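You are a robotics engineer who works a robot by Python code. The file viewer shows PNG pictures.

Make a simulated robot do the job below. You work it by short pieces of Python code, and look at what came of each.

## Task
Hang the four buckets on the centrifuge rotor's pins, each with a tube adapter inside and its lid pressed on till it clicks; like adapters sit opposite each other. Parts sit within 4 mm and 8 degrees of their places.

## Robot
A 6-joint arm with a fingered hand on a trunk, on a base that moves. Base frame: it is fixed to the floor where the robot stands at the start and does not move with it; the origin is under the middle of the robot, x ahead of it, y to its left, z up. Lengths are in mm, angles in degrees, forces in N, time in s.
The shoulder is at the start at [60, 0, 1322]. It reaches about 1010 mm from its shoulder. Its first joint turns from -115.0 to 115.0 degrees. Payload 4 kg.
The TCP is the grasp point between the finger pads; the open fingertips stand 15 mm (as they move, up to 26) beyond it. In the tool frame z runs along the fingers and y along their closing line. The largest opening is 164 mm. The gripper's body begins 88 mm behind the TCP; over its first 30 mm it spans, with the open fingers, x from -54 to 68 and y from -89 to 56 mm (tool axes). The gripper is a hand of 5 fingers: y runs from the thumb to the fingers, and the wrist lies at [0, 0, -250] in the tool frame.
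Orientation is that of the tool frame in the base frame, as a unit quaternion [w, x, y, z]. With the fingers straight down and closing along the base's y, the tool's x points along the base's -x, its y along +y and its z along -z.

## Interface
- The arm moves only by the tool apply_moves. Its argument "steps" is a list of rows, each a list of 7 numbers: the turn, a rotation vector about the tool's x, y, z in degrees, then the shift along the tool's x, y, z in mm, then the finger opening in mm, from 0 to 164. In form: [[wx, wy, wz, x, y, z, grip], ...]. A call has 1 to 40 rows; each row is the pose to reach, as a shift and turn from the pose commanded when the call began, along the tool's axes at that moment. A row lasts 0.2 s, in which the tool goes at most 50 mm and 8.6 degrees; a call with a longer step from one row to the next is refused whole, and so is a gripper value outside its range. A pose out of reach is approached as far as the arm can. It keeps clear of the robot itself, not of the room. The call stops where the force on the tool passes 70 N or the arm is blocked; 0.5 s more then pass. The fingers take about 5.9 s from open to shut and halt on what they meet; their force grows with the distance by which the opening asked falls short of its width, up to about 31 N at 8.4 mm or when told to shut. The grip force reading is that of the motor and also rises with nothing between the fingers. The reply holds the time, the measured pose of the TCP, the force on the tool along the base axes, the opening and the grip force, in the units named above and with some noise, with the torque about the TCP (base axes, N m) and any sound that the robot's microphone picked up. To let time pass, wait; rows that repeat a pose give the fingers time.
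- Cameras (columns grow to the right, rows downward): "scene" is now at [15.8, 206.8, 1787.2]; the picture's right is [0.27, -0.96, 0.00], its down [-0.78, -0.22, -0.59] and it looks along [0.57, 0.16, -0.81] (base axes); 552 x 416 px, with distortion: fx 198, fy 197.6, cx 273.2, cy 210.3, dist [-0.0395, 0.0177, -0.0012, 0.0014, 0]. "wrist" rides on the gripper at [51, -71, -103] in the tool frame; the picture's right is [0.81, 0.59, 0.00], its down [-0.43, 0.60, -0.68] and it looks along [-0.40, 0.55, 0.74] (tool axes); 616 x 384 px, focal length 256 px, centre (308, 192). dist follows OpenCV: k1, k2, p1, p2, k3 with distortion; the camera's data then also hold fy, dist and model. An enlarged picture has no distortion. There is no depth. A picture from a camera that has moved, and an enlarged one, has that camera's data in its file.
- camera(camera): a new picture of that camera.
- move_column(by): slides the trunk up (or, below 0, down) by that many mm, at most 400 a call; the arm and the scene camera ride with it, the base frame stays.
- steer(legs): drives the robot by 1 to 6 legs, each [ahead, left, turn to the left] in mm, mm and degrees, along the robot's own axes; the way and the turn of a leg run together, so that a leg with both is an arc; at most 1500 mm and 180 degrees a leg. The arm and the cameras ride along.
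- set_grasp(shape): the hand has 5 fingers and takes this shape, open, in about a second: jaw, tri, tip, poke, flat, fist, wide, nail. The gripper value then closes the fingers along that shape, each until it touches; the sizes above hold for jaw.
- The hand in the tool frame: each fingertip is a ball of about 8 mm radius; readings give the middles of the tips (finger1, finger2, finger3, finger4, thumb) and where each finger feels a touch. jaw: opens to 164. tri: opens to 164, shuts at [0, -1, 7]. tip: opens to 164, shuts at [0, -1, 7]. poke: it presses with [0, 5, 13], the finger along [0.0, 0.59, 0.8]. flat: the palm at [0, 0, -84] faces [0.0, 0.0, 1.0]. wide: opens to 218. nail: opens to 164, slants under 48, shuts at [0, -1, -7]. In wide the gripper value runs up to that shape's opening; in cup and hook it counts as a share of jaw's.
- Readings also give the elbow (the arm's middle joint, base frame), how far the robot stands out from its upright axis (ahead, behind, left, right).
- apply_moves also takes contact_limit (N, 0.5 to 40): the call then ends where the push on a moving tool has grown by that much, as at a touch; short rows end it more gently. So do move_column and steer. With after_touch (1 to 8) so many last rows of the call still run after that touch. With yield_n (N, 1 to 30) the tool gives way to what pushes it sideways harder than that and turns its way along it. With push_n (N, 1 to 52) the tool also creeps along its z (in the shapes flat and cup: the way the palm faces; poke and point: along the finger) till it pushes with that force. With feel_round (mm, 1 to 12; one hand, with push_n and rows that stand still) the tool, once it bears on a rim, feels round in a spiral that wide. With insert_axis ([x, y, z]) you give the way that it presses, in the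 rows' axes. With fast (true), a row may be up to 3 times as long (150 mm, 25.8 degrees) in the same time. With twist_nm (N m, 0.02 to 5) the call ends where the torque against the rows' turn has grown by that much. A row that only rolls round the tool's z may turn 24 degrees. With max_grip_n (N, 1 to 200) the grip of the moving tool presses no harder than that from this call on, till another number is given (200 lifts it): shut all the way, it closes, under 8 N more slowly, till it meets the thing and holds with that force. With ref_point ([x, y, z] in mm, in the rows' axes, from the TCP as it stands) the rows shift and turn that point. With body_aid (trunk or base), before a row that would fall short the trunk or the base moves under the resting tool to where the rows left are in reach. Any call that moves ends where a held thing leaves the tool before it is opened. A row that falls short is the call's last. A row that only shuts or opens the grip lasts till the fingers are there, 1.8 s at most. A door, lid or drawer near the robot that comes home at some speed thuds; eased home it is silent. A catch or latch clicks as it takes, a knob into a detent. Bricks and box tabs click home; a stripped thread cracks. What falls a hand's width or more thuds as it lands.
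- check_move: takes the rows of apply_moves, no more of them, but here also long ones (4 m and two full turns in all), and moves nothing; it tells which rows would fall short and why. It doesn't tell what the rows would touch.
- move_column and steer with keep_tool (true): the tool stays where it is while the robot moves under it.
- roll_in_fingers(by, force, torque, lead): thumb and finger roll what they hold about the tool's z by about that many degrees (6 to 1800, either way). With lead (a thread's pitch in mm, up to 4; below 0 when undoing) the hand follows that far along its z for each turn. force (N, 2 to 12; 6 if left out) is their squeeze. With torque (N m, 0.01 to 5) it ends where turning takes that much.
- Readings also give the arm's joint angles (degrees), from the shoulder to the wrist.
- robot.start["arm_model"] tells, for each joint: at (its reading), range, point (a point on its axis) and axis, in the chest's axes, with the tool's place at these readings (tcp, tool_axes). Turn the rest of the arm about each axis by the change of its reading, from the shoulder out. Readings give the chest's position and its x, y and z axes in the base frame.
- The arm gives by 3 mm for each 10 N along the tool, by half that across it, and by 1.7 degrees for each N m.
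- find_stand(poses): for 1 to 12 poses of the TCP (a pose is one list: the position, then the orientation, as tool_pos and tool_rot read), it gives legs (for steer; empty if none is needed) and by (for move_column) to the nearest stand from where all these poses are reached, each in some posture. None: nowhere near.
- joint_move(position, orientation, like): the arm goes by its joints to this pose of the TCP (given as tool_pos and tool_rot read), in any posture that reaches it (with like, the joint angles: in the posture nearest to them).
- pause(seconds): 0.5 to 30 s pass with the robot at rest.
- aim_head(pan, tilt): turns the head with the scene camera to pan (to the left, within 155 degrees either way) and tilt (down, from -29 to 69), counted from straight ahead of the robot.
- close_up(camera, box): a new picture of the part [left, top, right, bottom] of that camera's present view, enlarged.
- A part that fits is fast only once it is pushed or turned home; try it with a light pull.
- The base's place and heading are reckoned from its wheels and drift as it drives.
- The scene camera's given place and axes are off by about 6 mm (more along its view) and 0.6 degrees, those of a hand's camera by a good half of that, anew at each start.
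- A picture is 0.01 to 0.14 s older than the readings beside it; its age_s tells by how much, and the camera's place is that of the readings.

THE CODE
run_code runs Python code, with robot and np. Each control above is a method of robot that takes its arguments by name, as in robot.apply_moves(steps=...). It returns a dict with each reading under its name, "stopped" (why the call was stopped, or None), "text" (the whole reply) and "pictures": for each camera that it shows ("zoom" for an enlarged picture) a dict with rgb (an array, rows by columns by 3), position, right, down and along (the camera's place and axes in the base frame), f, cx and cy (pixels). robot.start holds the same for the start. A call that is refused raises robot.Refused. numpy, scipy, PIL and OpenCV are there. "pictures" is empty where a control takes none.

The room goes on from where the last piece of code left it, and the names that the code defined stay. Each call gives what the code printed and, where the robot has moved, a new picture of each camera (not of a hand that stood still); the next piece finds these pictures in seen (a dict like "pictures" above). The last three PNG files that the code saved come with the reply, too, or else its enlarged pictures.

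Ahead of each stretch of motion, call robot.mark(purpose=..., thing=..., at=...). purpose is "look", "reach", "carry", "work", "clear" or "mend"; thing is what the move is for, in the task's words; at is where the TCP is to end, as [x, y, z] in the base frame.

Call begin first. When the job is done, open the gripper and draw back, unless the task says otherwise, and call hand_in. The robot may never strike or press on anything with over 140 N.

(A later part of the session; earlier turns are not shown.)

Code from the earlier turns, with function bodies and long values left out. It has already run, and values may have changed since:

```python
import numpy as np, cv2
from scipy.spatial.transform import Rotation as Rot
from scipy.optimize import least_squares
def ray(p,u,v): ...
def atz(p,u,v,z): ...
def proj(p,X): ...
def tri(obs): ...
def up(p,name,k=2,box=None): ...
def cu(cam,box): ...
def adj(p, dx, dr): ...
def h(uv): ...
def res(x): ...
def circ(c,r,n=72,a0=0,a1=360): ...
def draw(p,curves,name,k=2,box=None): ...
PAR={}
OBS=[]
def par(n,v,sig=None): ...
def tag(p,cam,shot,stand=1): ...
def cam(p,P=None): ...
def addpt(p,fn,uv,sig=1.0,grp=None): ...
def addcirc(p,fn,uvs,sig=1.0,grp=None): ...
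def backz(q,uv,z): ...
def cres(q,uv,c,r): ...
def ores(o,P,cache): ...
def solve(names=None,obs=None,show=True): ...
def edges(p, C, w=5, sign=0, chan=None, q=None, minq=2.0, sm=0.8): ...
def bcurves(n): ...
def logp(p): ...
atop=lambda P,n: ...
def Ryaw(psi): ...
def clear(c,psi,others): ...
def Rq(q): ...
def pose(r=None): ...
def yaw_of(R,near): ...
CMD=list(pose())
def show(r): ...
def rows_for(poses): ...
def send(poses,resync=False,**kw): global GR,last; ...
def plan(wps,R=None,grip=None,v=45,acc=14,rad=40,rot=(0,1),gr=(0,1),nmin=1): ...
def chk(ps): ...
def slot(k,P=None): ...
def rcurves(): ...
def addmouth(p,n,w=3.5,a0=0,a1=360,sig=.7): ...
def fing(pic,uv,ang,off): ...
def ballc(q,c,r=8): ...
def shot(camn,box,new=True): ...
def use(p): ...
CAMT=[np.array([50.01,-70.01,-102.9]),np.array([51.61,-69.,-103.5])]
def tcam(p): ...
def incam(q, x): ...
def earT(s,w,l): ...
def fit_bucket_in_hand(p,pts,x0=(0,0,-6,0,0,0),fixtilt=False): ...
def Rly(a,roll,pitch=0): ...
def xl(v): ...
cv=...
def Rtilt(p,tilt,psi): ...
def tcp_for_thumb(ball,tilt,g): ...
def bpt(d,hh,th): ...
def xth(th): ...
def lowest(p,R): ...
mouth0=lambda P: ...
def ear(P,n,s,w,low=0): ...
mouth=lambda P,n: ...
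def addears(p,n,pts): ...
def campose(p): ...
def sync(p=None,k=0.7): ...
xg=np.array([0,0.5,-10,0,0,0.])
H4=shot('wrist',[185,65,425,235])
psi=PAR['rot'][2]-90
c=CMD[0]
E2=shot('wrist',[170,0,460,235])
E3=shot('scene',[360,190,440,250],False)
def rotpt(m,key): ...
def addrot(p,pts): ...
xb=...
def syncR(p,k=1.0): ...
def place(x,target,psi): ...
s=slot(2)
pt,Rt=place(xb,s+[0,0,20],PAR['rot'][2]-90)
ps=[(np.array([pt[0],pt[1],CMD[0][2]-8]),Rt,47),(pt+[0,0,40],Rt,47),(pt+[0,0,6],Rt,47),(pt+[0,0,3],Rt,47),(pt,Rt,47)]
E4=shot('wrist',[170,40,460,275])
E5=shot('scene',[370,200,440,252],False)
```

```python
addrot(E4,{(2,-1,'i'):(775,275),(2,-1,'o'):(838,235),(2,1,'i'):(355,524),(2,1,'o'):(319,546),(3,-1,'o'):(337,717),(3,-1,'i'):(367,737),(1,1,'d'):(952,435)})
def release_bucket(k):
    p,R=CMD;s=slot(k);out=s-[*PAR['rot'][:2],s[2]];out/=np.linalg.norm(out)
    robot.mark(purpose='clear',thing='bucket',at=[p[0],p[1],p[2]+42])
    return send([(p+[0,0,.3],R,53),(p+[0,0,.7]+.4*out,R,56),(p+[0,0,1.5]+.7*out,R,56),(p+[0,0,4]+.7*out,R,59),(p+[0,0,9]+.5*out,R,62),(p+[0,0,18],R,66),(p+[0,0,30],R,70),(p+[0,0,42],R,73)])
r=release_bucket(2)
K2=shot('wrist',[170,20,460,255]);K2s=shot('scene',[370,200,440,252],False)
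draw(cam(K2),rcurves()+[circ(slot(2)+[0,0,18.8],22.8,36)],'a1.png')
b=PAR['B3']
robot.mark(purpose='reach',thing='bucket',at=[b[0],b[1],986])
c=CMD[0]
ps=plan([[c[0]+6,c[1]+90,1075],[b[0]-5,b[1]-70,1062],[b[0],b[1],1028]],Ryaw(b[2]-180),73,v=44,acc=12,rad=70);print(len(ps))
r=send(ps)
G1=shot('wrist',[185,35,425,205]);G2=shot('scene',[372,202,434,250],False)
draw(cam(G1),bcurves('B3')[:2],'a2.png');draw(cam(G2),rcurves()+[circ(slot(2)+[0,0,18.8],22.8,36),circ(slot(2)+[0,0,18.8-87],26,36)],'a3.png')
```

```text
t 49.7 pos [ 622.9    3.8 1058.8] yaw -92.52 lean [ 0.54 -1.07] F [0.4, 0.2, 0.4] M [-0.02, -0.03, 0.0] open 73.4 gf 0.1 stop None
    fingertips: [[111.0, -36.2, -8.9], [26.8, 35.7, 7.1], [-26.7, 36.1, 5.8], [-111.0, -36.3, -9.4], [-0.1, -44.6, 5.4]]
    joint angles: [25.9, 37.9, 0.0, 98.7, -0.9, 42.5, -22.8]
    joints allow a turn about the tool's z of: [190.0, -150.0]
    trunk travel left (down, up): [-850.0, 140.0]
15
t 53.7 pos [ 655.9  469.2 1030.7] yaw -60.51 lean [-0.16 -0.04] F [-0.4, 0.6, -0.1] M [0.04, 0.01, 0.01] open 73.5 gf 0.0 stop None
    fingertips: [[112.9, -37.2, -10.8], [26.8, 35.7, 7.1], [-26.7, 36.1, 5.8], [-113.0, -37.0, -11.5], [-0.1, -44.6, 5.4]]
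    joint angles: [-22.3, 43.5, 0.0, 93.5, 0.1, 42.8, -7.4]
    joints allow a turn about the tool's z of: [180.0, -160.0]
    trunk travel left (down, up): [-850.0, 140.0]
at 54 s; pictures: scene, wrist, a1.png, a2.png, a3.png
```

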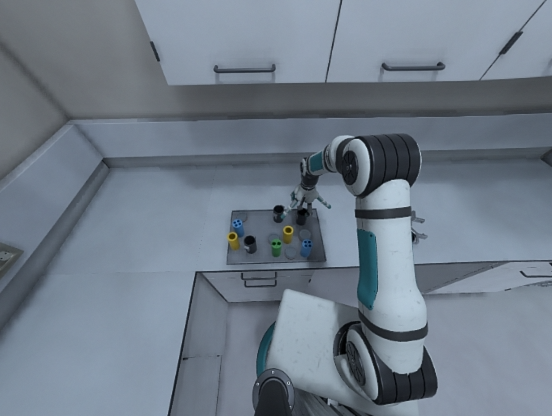

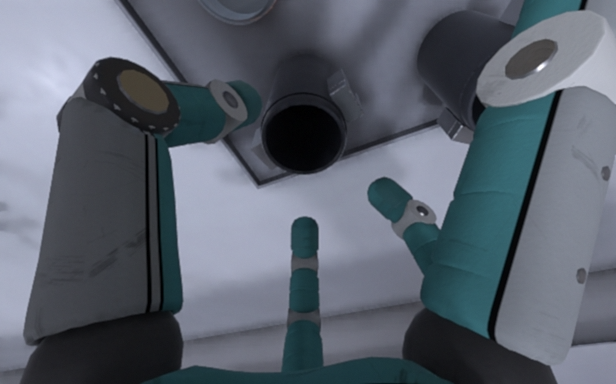

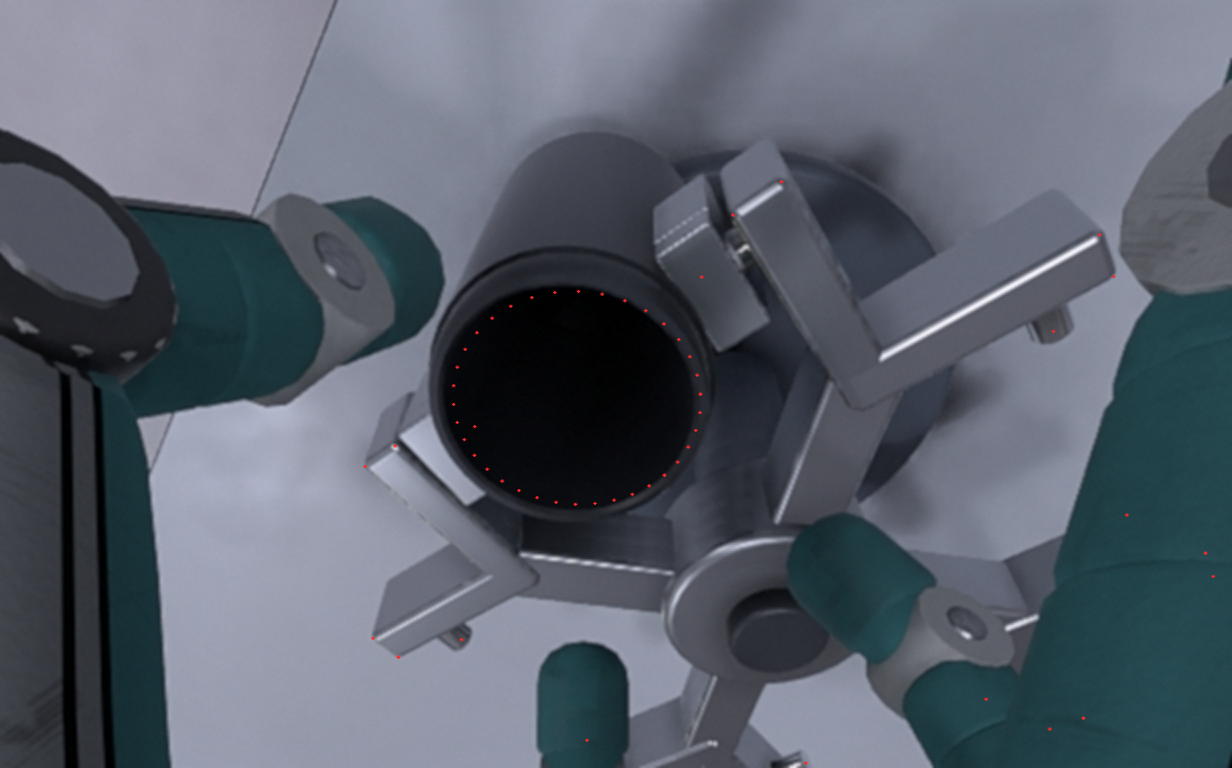

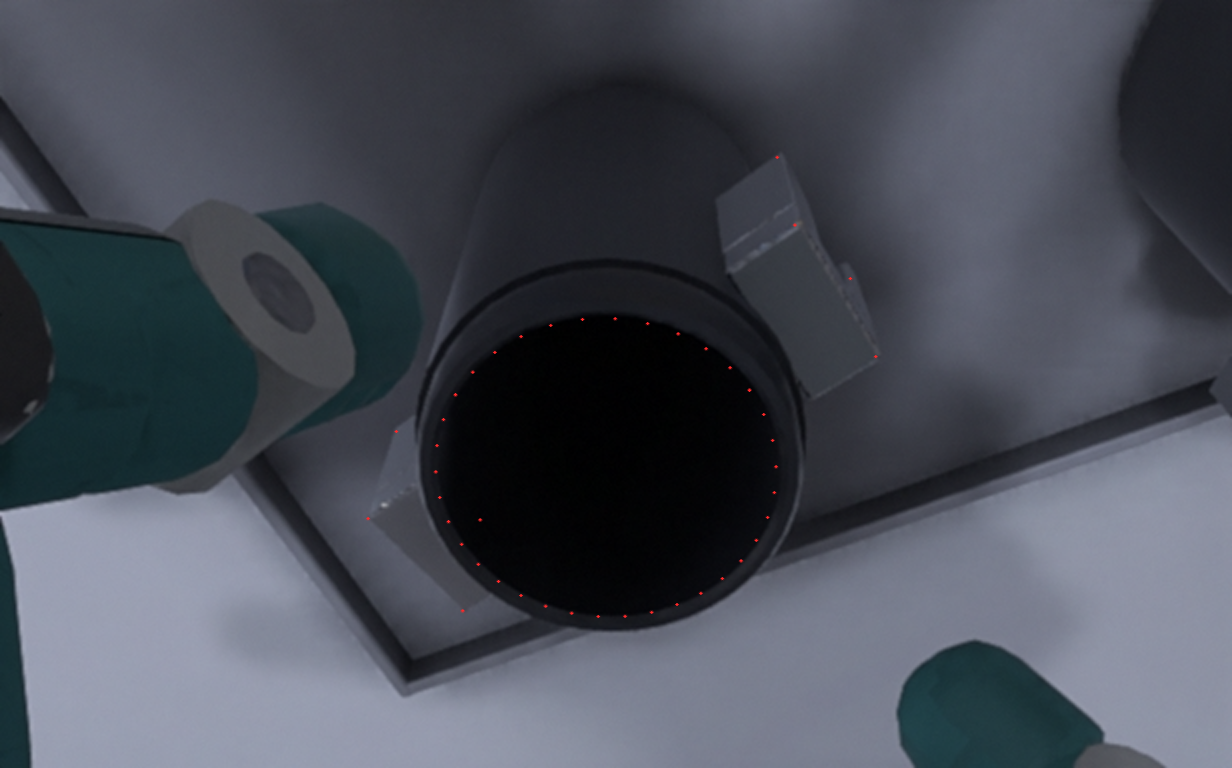

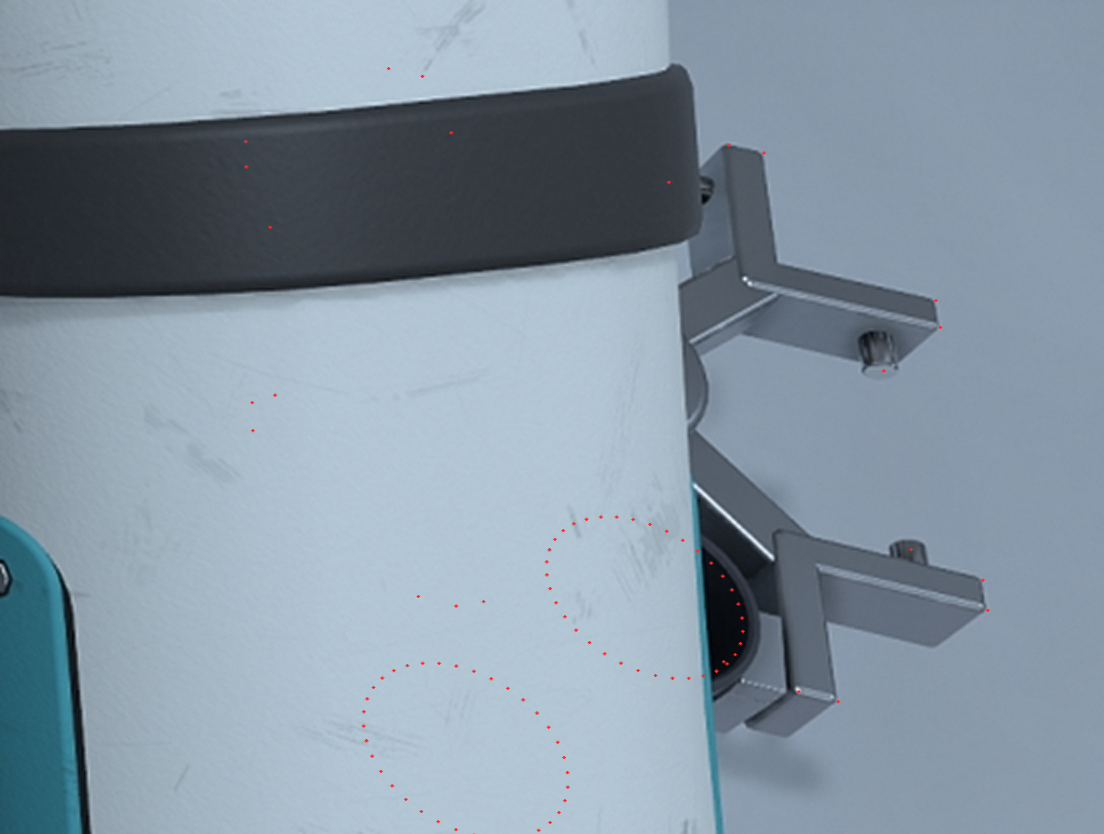

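```python
OBS[:]=[o for o in OBS if o['p'] is not E4]
def grip_bucket(n,psi,pic):
    syncR(pic);b=PAR[n];zr=PAR['bk'][0]
    ps=plan([[b[0],b[1],zr+14],[b[0],b[1],zr-8]],Ryaw(psi),62,v=16,acc=8,rad=10)
    ps+=[(ps[-1][0],ps[-1][1],47)]
    return send(ps,max_grip_n=9)
r=grip_bucket('B3',PAR['B3'][2]-180,G1)
H0=shot('wrist',[185,65,425,235]);xg=np.array([0,0.5,-8,0,0,0.]);draw(incam(tcam(H0),xg),[cv[0],cv[2],cv[4]],'a1.png')
```

```text
sync [1.11 0.27 2.24] [ 0.04 -0.    0.05]
t 56.3 pos [656.2 468.6 986.8] yaw -60.51 lean [-0.16 -0.04] F [-0.5, -1.1, -0.2] M [0.0, 0.04, 0.01] open 51.5 gf 9.3 stop None
    fingertips: [[100.5, -32.8, -0.7], [18.3, 25.4, 5.8], [-18.9, 26.2, 5.5], [-100.9, -32.9, -0.7], [-0.7, -33.1, 6.0]]
    touch: [-, [15.3, 22.2, 5.6], [-16.0, 21.6, 5.6], -, [1.1, -27.0, 5.8]]
    joint angles: [-22.2, 48.2, 0.0, 92.8, 0.1, 38.9, -7.5]
    joints allow a turn about the tool's z of: [180.0, -160.0]
    trunk travel left (down, up): [-850.0, 140.0]
at 56 s; pictures: scene, wrist, a1.png
```

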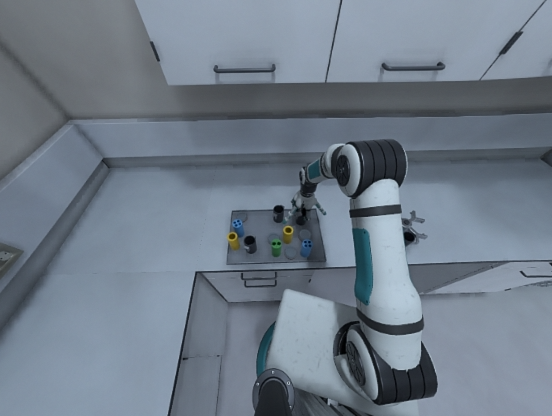

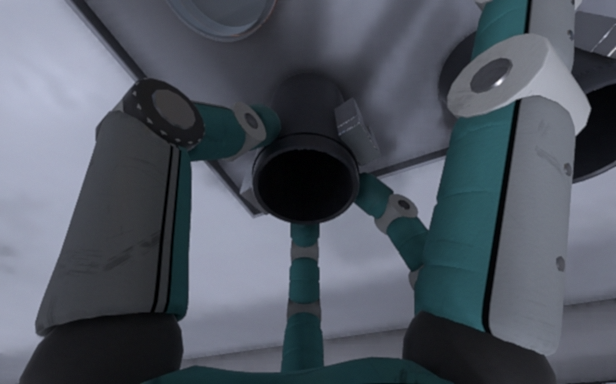

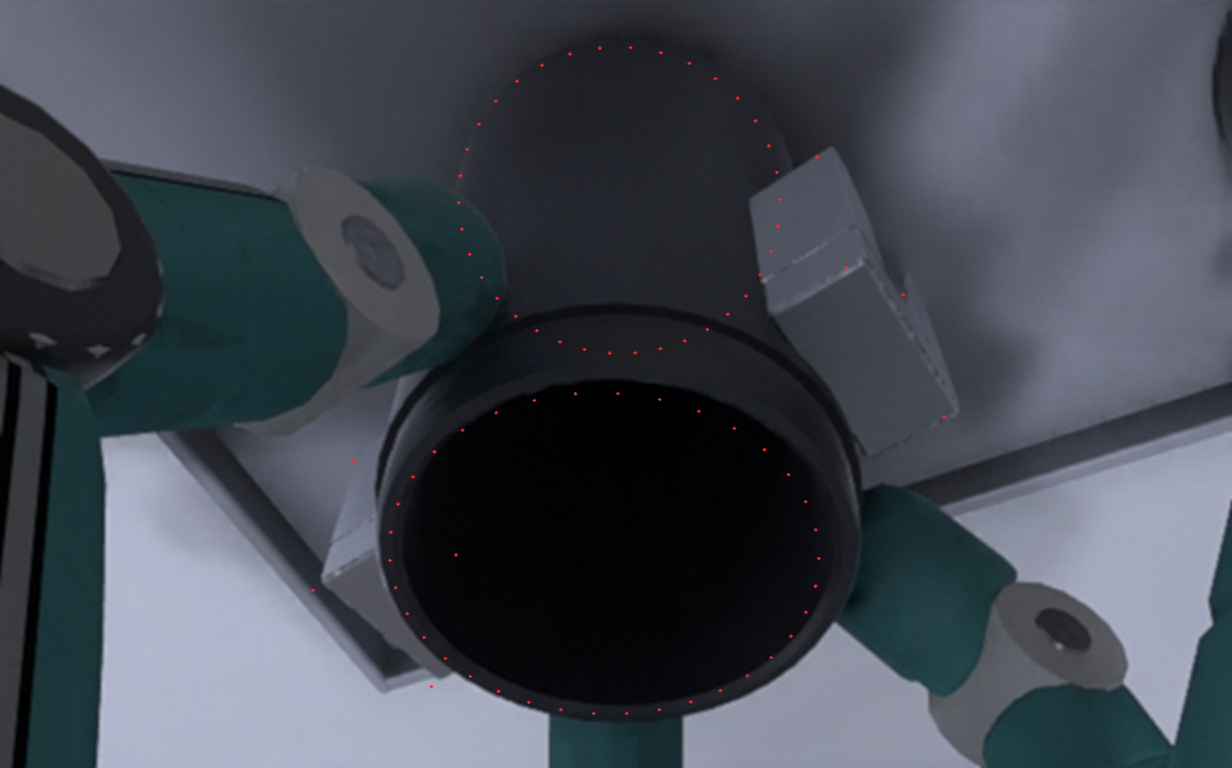

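```python
def quickfit(p,x0):
    q=tcam(p);x=np.array(x0,float)
    for w in (10,4):
        e1=edges(logp(p),circ([0,0,0],22.8,48),w=w,sign=1,q=incam(q,x),minq=1.2)
        r=least_squares(lambda v:cres(incam(q,np.r_[v,x[3:]]),e1,np.zeros(3),22.77),x[:3],loss='cauchy',f_scale=1 if w==4 else 4);x[:3]=r.x
    return x
def lift_check(k,psi,H0):
    x0=quickfit(H0,xg);s=slot(k)
    robot.mark(purpose='carry',thing='bucket',at=[s[0],s[1],s[2]+11])
    c,R=CMD
    r=send([(c+[0,0,d],R,47) for d in (3,9,17,24)])
    H1=shot('wrist',[185,65,425,235]);x1=quickfit(H1,x0);print(x0,x1)
    return np.linalg.norm(x1[:2]-x0[:2])<0.8 and abs(x1[2]-x0[2])<1.5 and not r['stopped'],x1,H1
psi=PAR['rot'][2];ok,x1,H1=lift_check(3,psi,H0)
if ok:
    s=slot(3);c=CMD[0]
    ps=plan([[c[0]+3,c[1]-35,1050],[685,150,1122],[s[0],s[1],1122],[s[0],s[1],1102]],Ryaw(psi),47,v=32,acc=8,rad=[40,80,20]);print(len(ps))
    r=send(ps)
    E2=shot('wrist',[170,0,460,235]);E3=shot('scene',[370,190,450,250],False)
    draw(cam(E2),rcurves(),'a1.png');draw(incam(tcam(E2),x1),[cv[0],cv[2],cv[4]],'a2.png')
else: draw(incam(tcam(H1),x1),[cv[0],cv[2],cv[4]],'a2.png')
```

```text
t 57.6 pos [ 653.   468.7 1010. ] yaw -60.51 lean [-0.16 -0.04] F [0.0, 0.1, -2.6] M [-0.01, 0.01, -0.03] open 51.5 gf 8.3 stop None
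    fingertips: [[96.6, -30.9, 1.7], [19.0, 27.4, 5.9], [-18.9, 26.2, 5.5], [-95.7, -30.7, 3.1], [-0.7, -33.1, 6.0]]
    touch: [-, [15.9, 21.9, 5.5], [-15.1, 20.7, 6.4], -, [1.0, -27.1, 5.8]]
    joint angles: [-22.3, 45.2, 0.0, 93.9, 0.1, 40.7, -7.4]
    joints allow a turn about the tool's z of: [180.0, -160.0]
    trunk travel left (down, up): [-850.0, 140.0]
[ 1.86  0.4  -7.62  0.    0.    0.  ] [ 2.13  0.17 -7.81  0.    0.    0.  ]
23
t 63.1 pos [ 696.5  -79.1 1099.2] yaw -2.06 lean [0.24 0.45] F [-0.3, -0.3, -1.8] M [0.02, 0.02, -0.01] open 51.6 gf 9.2 stop None
    fingertips: [[89.6, -29.4, 4.7], [19.5, 26.0, 5.4], [-18.9, 26.2, 5.5], [-95.7, -30.7, 3.1], [-0.7, -33.1, 6.0]]
    touch: [-, [15.7, 20.1, 5.8], [-15.4, 21.1, 6.2], -, [1.6, -27.4, 5.4]]
    joint angles: [30.0, 49.2, 0.0, 71.3, 0.6, 59.3, -118.3]
    joints allow a turn about the tool's z of: [290.0, -50.0]
    trunk travel left (down, up): [-850.0, 140.0]
at 63 s; pictures: scene, wrist, a1.png, a2.png
```

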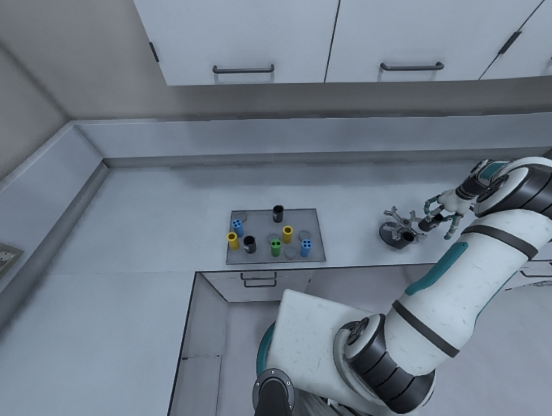

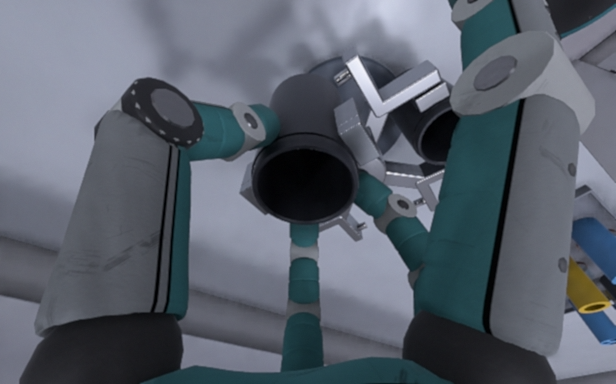

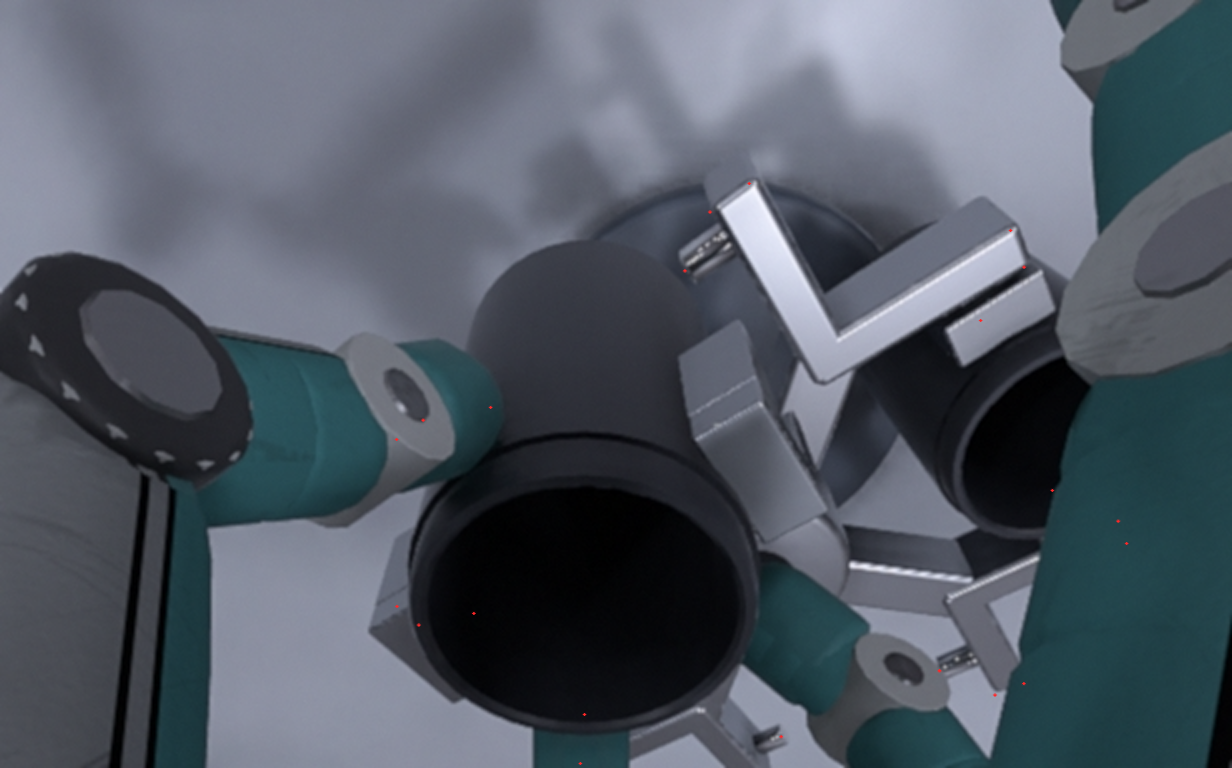

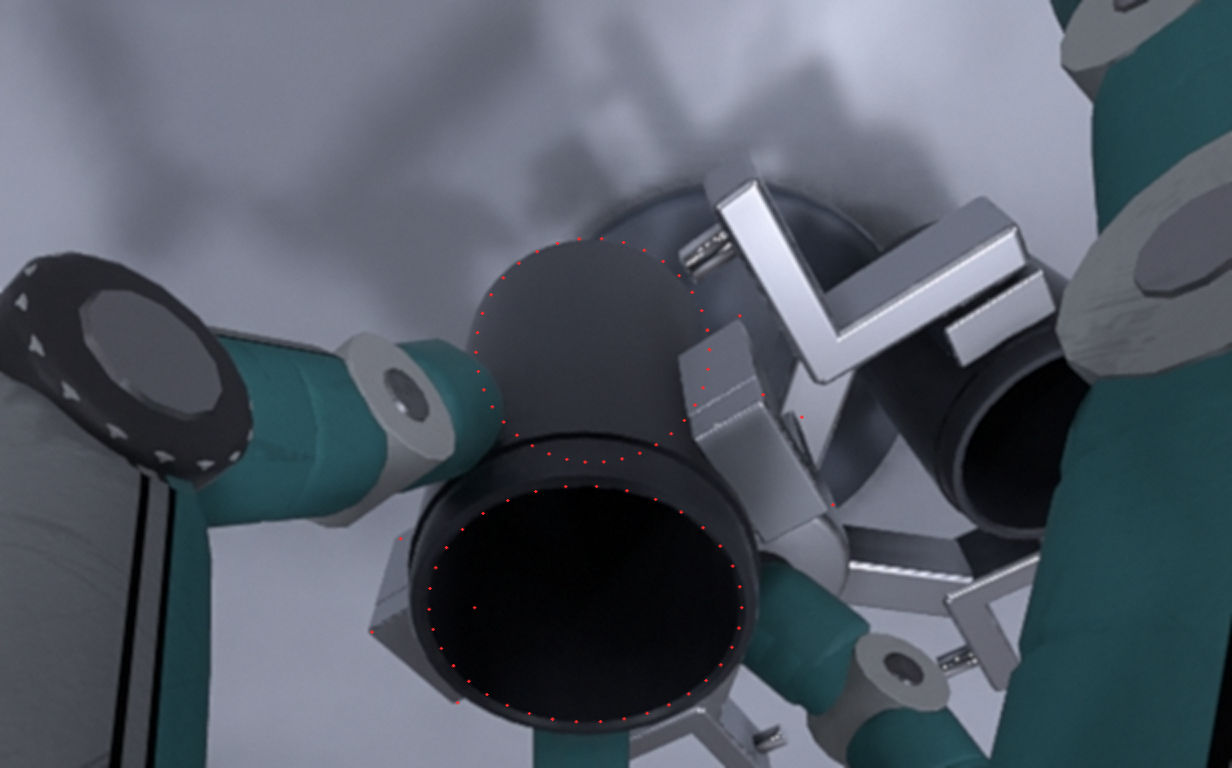

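```python
def tag(p,cam,shot,stand=1):
    p['cam']=cam;p['shot']=shot;p['stand']=stand
    if shot not in PAR: par(shot,np.zeros(6),[.6,.6,.6,.13,.13,.13])
    return p
def truepose(p):
    a=cam(p);t=tcam(p)
    R=Rot.from_matrix(np.stack([a['right'],a['down'],a['along']],1))*Rot.from_matrix(np.stack([t['right'],t['down'],t['along']],1)).inv()
    return a['position']-R.apply(t['position']),R
def syncT(p):
    a,R=truepose(p);print('syncT',a,a-CMD[0],np.degrees((CMD[1].inv()*R).as_rotvec()),'shot err',PAR.get(p['shot']));CMD[:]=[a,R]
addrot(E2,{(3,-1,'p'):(687,260),(3,-1,'i'):(716,206),(3,-1,'o'):(756,177),(2,1,'o'):(1016,226),(2,1,'i'):(1030,263),(2,1,'d'):(839,337),(2,1,'c'):(819,384),(1,1,'c'):(945,599),(1,1,'i'):(999,692),(0,1,'c'):(700,706),(0,-1,'p'):(781,733)})
addrot(K2,{(2,-1,'i'):(734,214),(2,-1,'o'):(784,179),(2,1,'i'):(396,443),(2,1,'o'):(366,464),(3,-1,'o'):(374,636),(3,-1,'i'):(398,657),(1,1,'d'):(881,359),(1,1,'o'):(1101,234),(1,1,'i'):(1115,276),(1,1,'c'):(855,411),(2,1,'c'):(540,580)})
solve()
xb=fit_bucket_in_hand(E2,{(1,-1,0):(762,400),(1,1,0):(831,510),(1,-1,1):(740,319),(-1,-1,0):(368,630),(-1,1,0):(455,702)},x0=x1)
syncT(E2)
def hang(k,psi,xb):
    s=slot(k);pt,Rt=place(xb,s+[0,0,20.3],psi)
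    ps=[(np.array([pt[0],pt[1],CMD[0][2]-7]),Rt,47),(pt+[0,0,40],Rt,47),(pt+[0,0,6],Rt,47),(pt+[0,0,3],Rt,47),(pt,Rt,47)]
    print(pt);return send(ps,contact_limit=3.5)
r=hang(3,PAR['rot'][2],xb)
E4=shot('wrist',[170,40,460,275]);draw(cam(E4),rcurves(),'a1.png')
```

```text
eS [ 2.    5.76  6.72 -0.15 -0.15  0.06] +- [1.22 1.56 1.03 0.09 0.08 0.07]
eW [ 3.4   0.87  5.19  0.42 -0.41 -0.49] +- [0.44 0.72 0.78 0.08 0.08 0.07]
odo [ 1.34 -0.81 -0.09] +- [0.66 0.8  0.07]
rot [ 700.72   -0.27   -2.07 1006.11   78.     28.47   40.04    8.95   88.05 1015.27 1025.24] +- [0.47 0.42 0.06 1.05 0.16 0.13 0.09 0.11 0.12 1.03 1.14]
bk [994.04  22.77  36.69  10.59  10.79  37.02] +- [1.   0.04 0.08 0.07 0.12 0.3 ]
B1 [598.63 685.26  -1.24] +- [0.51 0.53 0.19]
B2 [639.02 586.04 -19.4 ] +- [0.5  0.48 0.24]
B3 [654.31 469.54 119.55] +- [0.47 0.42 0.22]
B4 [439.42 666.81  -8.61] +- [0.51 0.55 0.42]
ad [1003.07   22.48] +- [1.12 0.04]
Y1 [432.42 745.32] +- [0.6  0.66]
U1 [503.18 748.93] +- [0.63 0.66]
Y2 [530.71 513.18] +- [0.53 0.46]
G [451.44 547.61] +- [0.51 0.49]
U2 [485.76 417.8 ] +- [0.49 0.42]
tn2 [0.24 0.03 0.18] +- [0.49 0.48 0.6 ]
B0 [657.51 243.37 -59.9   -3.22] +- [0.62 0.58 0.24 0.63]
big 193 w21 p rot [-101.38  -40.89]
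in hand [ 1.52  0.16 -7.53  0.29 -0.42  1.18 87.06] rms 0.38
syncT [ 697.59  -78.52 1098.62] [-0.64 -0.48 -3.38] [-0.39 -0.3   0.12] shot err [-0.43  0.33  0.2  -0.05 -0.07 -0.01]
[ 699.37  -78.37 1018.87]
t 66.8 pos [ 698.2  -77.9 1020.7] yaw -0.80 lean [-0.57  0.23] F [-0.6, -0.4, -0.9] M [-0.04, -0.01, -0.02] open 51.3 gf 8.9 stop None
    fingertips: [[89.6, -29.4, 4.7], [20.7, 26.6, 5.9], [-18.9, 26.2, 5.5], [-95.7, -30.7, 3.1], [-0.7, -33.1, 6.0]]
    touch: [-, [16.6, 21.3, 6.2], [-15.7, 20.9, 6.0], -, [1.0, -26.7, 6.3]]
    joint angles: [29.6, 57.0, 0.0, 69.7, -0.1, 53.8, -118.8]
    joints allow a turn about the tool's z of: [290.0, -50.0]
    trunk travel left (down, up): [-850.0, 140.0]
at 67 s; pictures: scene, wrist, a1.png
```

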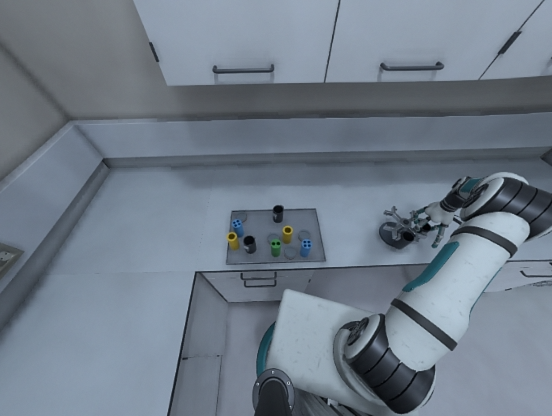

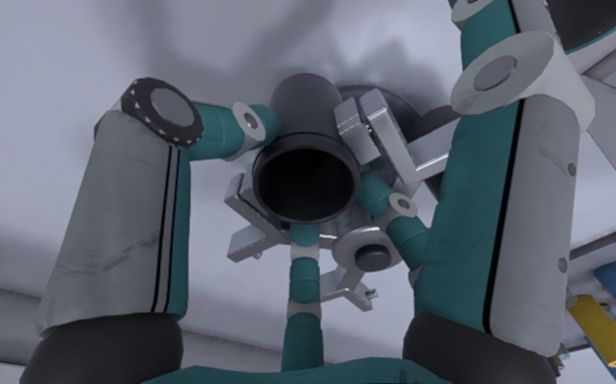

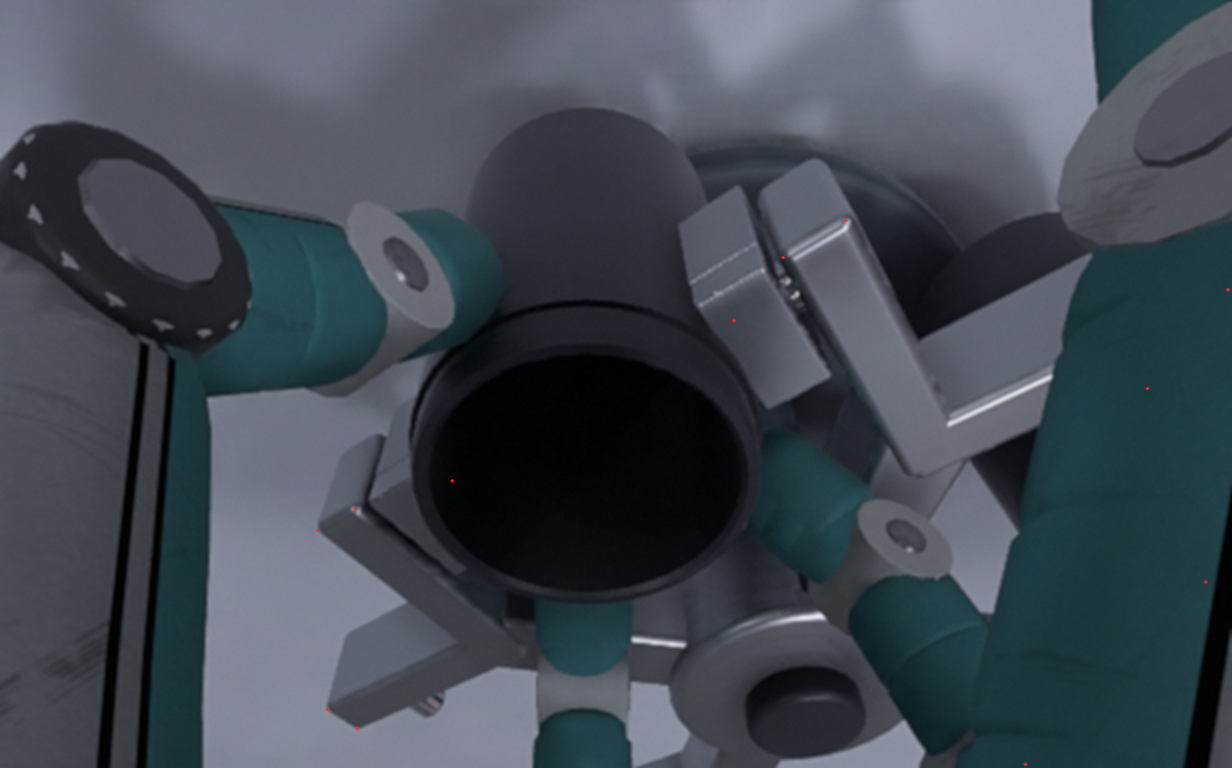

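```python
del OBS[193]
def release_bucket(k,dz=0):
    p,R=CMD;p=p+[0,0,-dz];s=slot(k);out=s-[*PAR['rot'][:2],s[2]];out/=np.linalg.norm(out)
    robot.mark(purpose='clear',thing='bucket',at=[p[0],p[1],p[2]+42])
    return send(([(p,R,47)] if dz>.5 else [])+[(p+.2*out,R,53),(p+[0,0,.5]+.4*out,R,56),(p+[0,0,1.5]+.7*out,R,56),(p+[0,0,4]+.7*out,R,59),(p+[0,0,9]+.5*out,R,62),(p+[0,0,18],R,66),(p+[0,0,30],R,70),(p+[0,0,42],R,73)])
r=release_bucket(3,2.3)
K3=shot('wrist',[170,20,460,255])
draw(cam(K3),rcurves()+[circ(slot(3)+[0,0,18.8],22.8,36)],'a1.png')
b=PAR['B4'];psi=b[2]-180
print(clear(b,psi,['B2','Y1','Y2','U1','U2','G']),clear(b,b[2],['B2','Y1','Y2','U1','U2','G']))
for rr in (92,105,119):
    W=Ryaw(psi).apply([[s*rr*.951,-rr*.309,0] for s in (1,-1)])[:,:2]+b[:2]
    print(rr,{o:round(float(np.min(np.linalg.norm(W-PAR[o][:2],axis=1)))) for o in ['B2','Y1','Y2','U1','G']})
W=Ryaw(psi).apply([[35,47,0],[-35,47,0],[0,-58,0]])[:,:2]+b[:2];print({o:round(float(np.min(np.linalg.norm(W-PAR[o][:2],axis=1)))) for o in ['Y1','U1','G']})
```

```text
t 69.0 pos [ 698.   -78.3 1060.8] yaw -0.80 lean [-0.57  0.23] F [-0.4, -0.2, 0.2] M [0.01, -0.01, -0.01] open 73.2 gf 0.1 stop None
    fingertips: [[108.1, -35.3, -7.2], [26.3, 36.2, 7.6], [-25.9, 35.4, 7.4], [-110.1, -35.5, -7.7], [-0.4, -43.8, 6.0]]
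    joint angles: [29.6, 53.3, 0.0, 70.2, -0.1, 57.0, -118.8]
    joints allow a turn about the tool's z of: [290.0, -50.0]
    trunk travel left (down, up): [-850.0, 140.0]
[(42, 'U1'), (57, 'Y1'), (96, 'B2')] [(66, 'B2'), (71, 'Y2'), (75, 'G')]
92 {'B2': 145, 'Y1': 84, 'Y2': 169, 'U1': 72, 'G': 156}
105 {'B2': 137, 'Y1': 92, 'Y2': 171, 'U1': 76, 'G': 164}
119 {'B2': 130, 'Y1': 103, 'Y2': 175, 'U1': 83, 'G': 174}
{'Y1': 26, 'U1': 60, 'G': 69}
at 69 s; pictures: scene, wrist, a1.png
```

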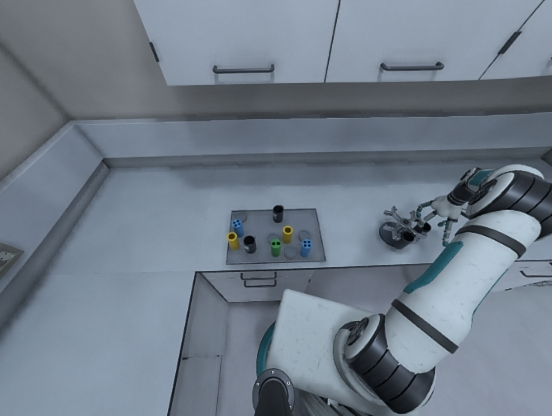

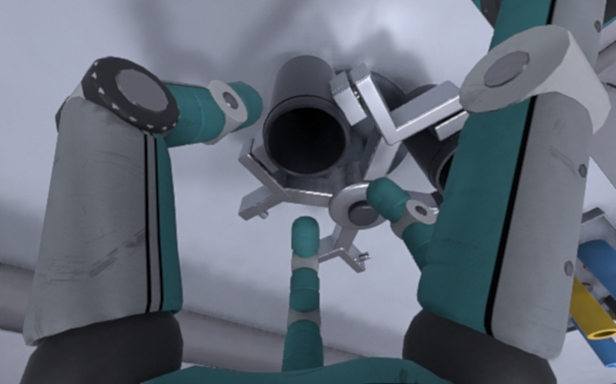

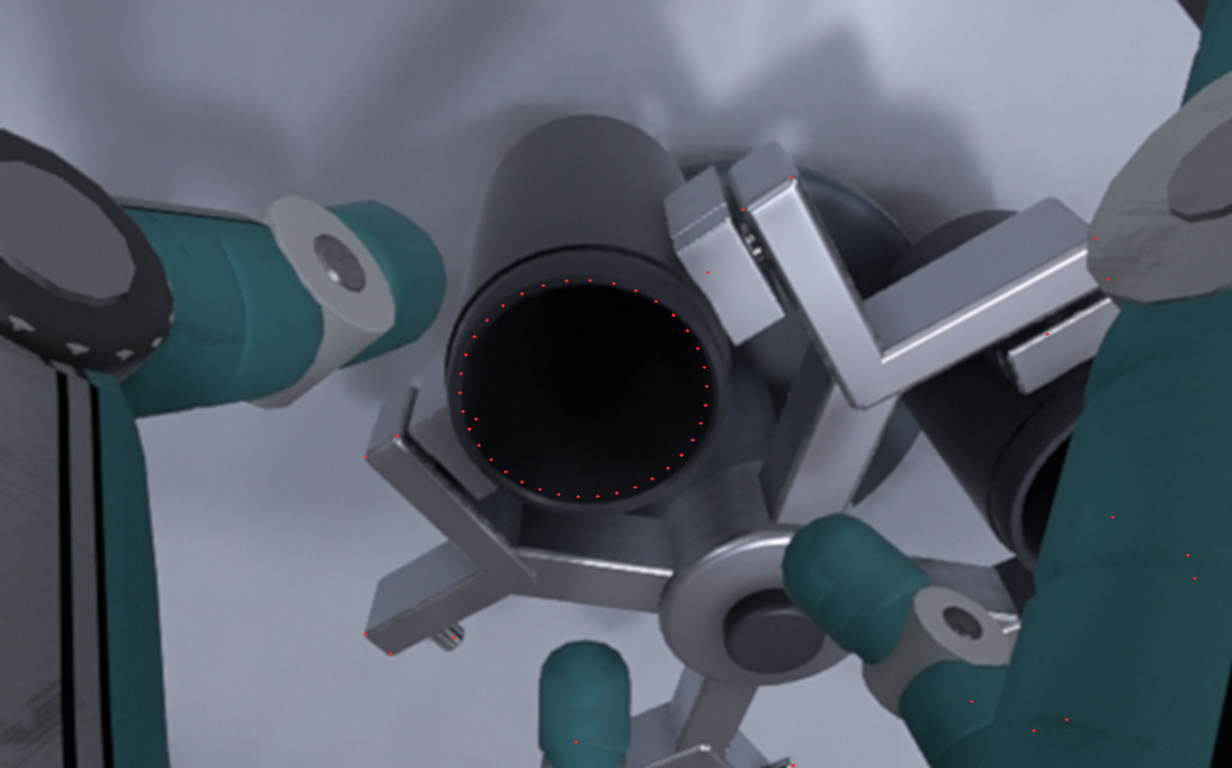

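```python
b=PAR['B4'];psi=b[2]+1.2
robot.mark(purpose='reach',thing='bucket',at=[b[0],b[1],986])
syncR(K3);c=CMD[0]
d=np.array([b[0]-c[0],b[1]-c[1]]);d/=np.linalg.norm(d)
ps=plan([[*(c[:2]+90*d),1078],[*(b[:2]-70*d),1062],[b[0],b[1]-0.5,1028]],Ryaw(psi),63,v=48,acc=12,rad=70);print(len(ps))
r=send(ps)
G1=shot('wrist',[185,35,425,205]);G2=shot('scene',[372,202,434,250],False)
draw(cam(G1),bcurves('B4')[:2]+[circ(*atop(PAR,'Y1'),36)],'a1.png');draw(cam(G2),rcurves()+[circ(slot(k)+[0,0,18.8],22.8,36) for k in (2,3)],'a2.png')
```

```text
sync [-0.69  0.29  2.21] [ 0.09  0.17 -0.1 ]
21
t 74.4 pos [ 440.3  665.8 1026.4] yaw -7.22 lean [ 0.21 -0.24] F [-0.4, -0.3, -0.4] M [-0.01, 0.01, -0.01] open 63.9 gf 0.0 stop None
    fingertips: [[109.7, -36.2, -8.2], [23.9, 31.6, 5.9], [-23.8, 32.5, 5.7], [-113.1, -37.5, -11.0], [0.1, -39.4, 6.4]]
    joint angles: [-52.5, 37.6, 0.0, 105.5, -0.4, 36.9, -30.1]
    joints allow a turn about the tool's z of: [200.0, -140.0]
    trunk travel left (down, up): [-850.0, 140.0]
at 74 s; pictures: scene, wrist, a1.png, a2.png
```

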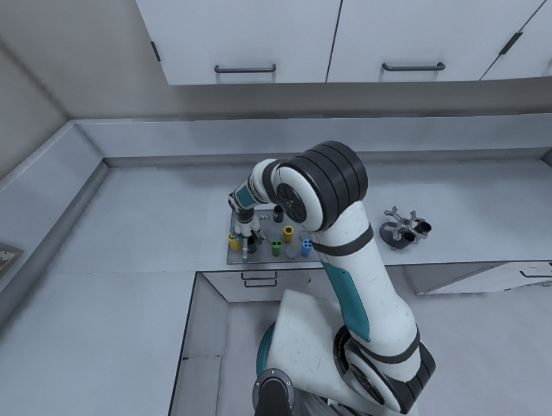

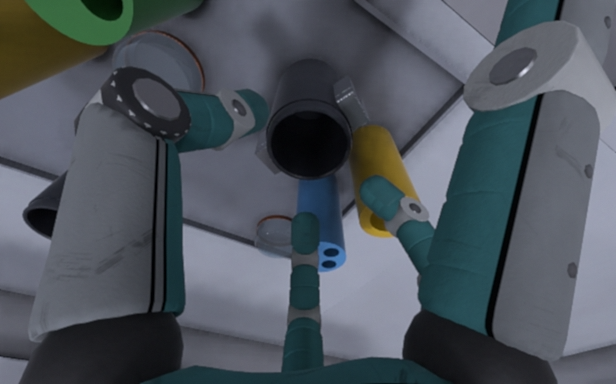

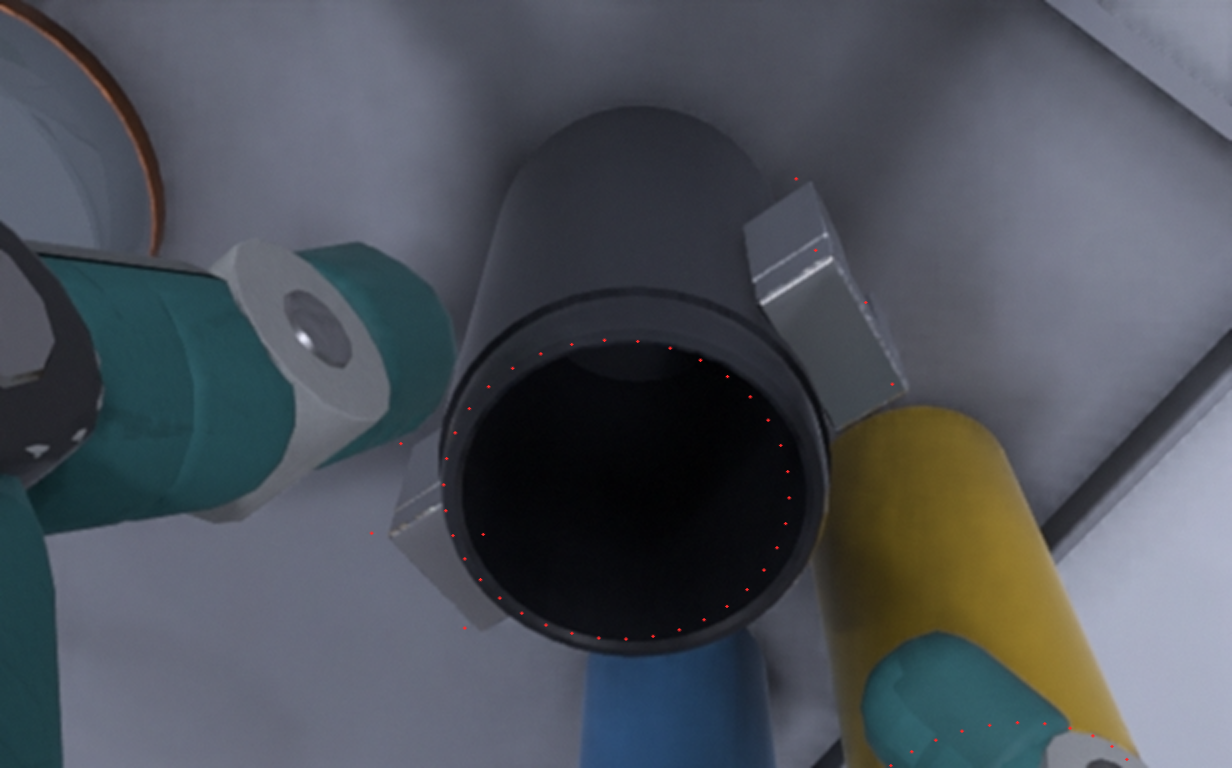

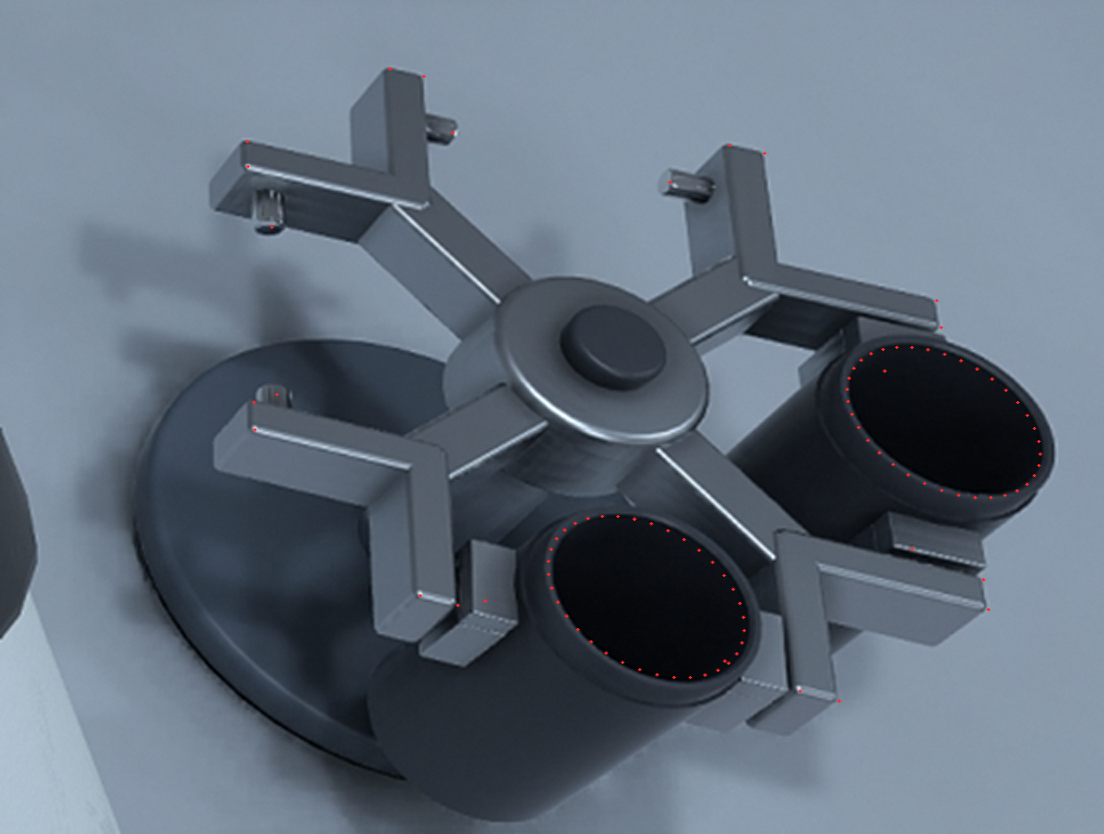

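```python
G3=shot('wrist',[240,115,440,280],False)
use(G1);use(G3)
addears(G1,'B4',{(-1,-1,0):(833,257),(-1,1,0):(910,391),(-1,-1,1):(812,182),(1,-1,0):(388,535),(1,1,0):(480,632)})
solve(['B4',G1['shot']],show=False);addmouth(G1,'B4',4)
solve()
draw(cam(G3),[circ(*atop(PAR,n),36) for n in('Y1','U1')]+bcurves('B4')[:2],'a1.png');print(PAR[G1['shot']],truepose(G1)[0],CAMT[-1])
```

```text
eS [ 1.52  5.74  6.29 -0.16 -0.13  0.06] +- [1.18 1.53 1.03 0.09 0.08 0.06]
eW [ 3.26  0.79  5.24  0.41 -0.42 -0.5 ] +- [0.44 0.7  0.78 0.08 0.08 0.07]
odo [ 1.12 -0.94 -0.1 ] +- [0.65 0.8  0.07]
rot [ 700.78   -0.43   -2.07 1005.8    78.08   28.54   40.07    8.95   88.12 1015.02 1024.98] +- [0.47 0.41 0.06 1.04 0.16 0.13 0.09 0.11 0.12 1.02 1.14]
bk [993.72  22.79  36.71  10.62  10.72  37.07] +- [0.99 0.04 0.08 0.06 0.11 0.29]
B1 [598.67 685.64  -1.23] +- [0.49 0.52 0.19]
B2 [639.09 586.36 -19.41] +- [0.49 0.47 0.24]
B3 [654.38 469.78 119.54] +- [0.46 0.42 0.22]
B4 [439.31 667.3   -8.77] +- [0.48 0.52 0.23]
ad [1002.73   22.5 ] +- [1.11 0.04]
Y1 [432.37 745.83] +- [0.57 0.63]
U1 [503.18 749.43] +- [0.6  0.64]
Y2 [530.71 513.48] +- [0.52 0.44]
G [451.37 547.96] +- [0.49 0.47]
U2 [485.7  418.03] +- [0.49 0.41]
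tn2 [0.17 0.21 0.18] +- [0.48 0.49 0.59]
B0 [657.56 243.23 -59.89  -3.09] +- [0.61 0.58 0.24 0.6 ]
[-1.34 -0.1  -0.29  0.04 -0.13 -0.04] [ 440.59  665.08 1026.14] [  51.99  -69.53 -102.76]
at 74 s; pictures: a1.png
```

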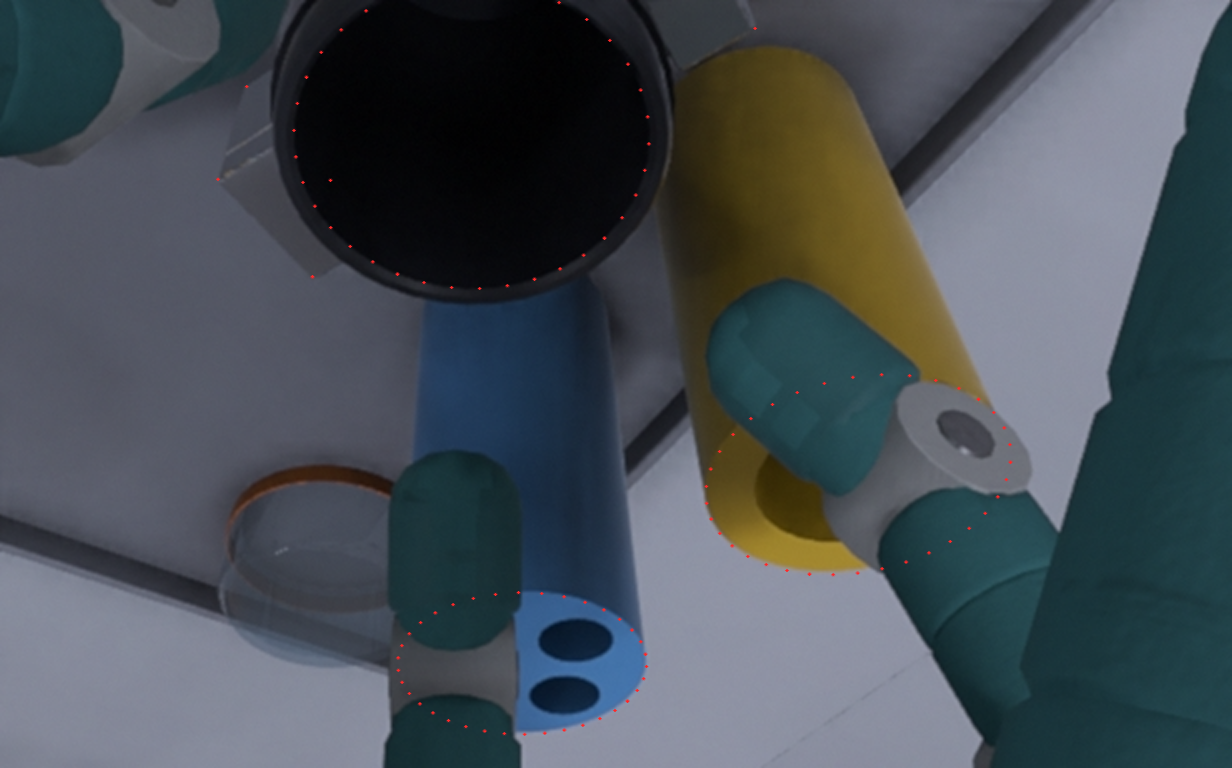

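```python
def grip_bucket(n,psi,pic,g=62,dz=7.5):
    syncT(pic);b=PAR[n];zr=PAR['bk'][0]
    ps=plan([[b[0],b[1],zr+18],[b[0],b[1],zr-dz]],Ryaw(psi),g,v=14,acc=8,rad=8,gr=(0,.3))
    ps+=[(ps[-1][0],ps[-1][1],47)]
    return send(ps,max_grip_n=9)
r=grip_bucket('B4',PAR['B4'][2]+1.0,G1,60)
H0=shot('wrist',[185,65,425,235]);draw(incam(tcam(H0),xg),[cv[0],cv[2],cv[4]],'a1.png');print(quickfit(H0,xg))
```

```text
syncT [ 440.59  665.08 1026.14] [ 1.17 -1.23 -1.86] [ 0.31 -0.3  -0.21] shot err [-1.34 -0.1  -0.29  0.04 -0.13 -0.04]
t 77.1 pos [439.4 668.6 986.7] yaw -7.68 lean [-0.1   0.24] F [0.0, 0.8, 0.2] M [0.01, -0.02, -0.03] open 53.4 gf 8.7 stop None
    fingertips: [[101.7, -33.3, -2.3], [19.3, 25.7, 6.4], [-18.9, 26.4, 6.3], [-102.1, -33.2, -1.6], [0.3, -32.6, 5.0]]
    touch: [-, [15.2, 20.9, 6.7], [-16.0, 22.5, 6.3], -, [-0.4, -28.0, 5.6]]
    joint angles: [-52.6, 42.6, 0.0, 104.2, 0.3, 32.9, -30.1]
    joints allow a turn about the tool's z of: [200.0, -140.0]
    trunk travel left (down, up): [-850.0, 140.0]
[ 0.23  0.71 -7.43  0.    0.    0.  ]
at 77 s; pictures: scene, wrist, a1.png
```

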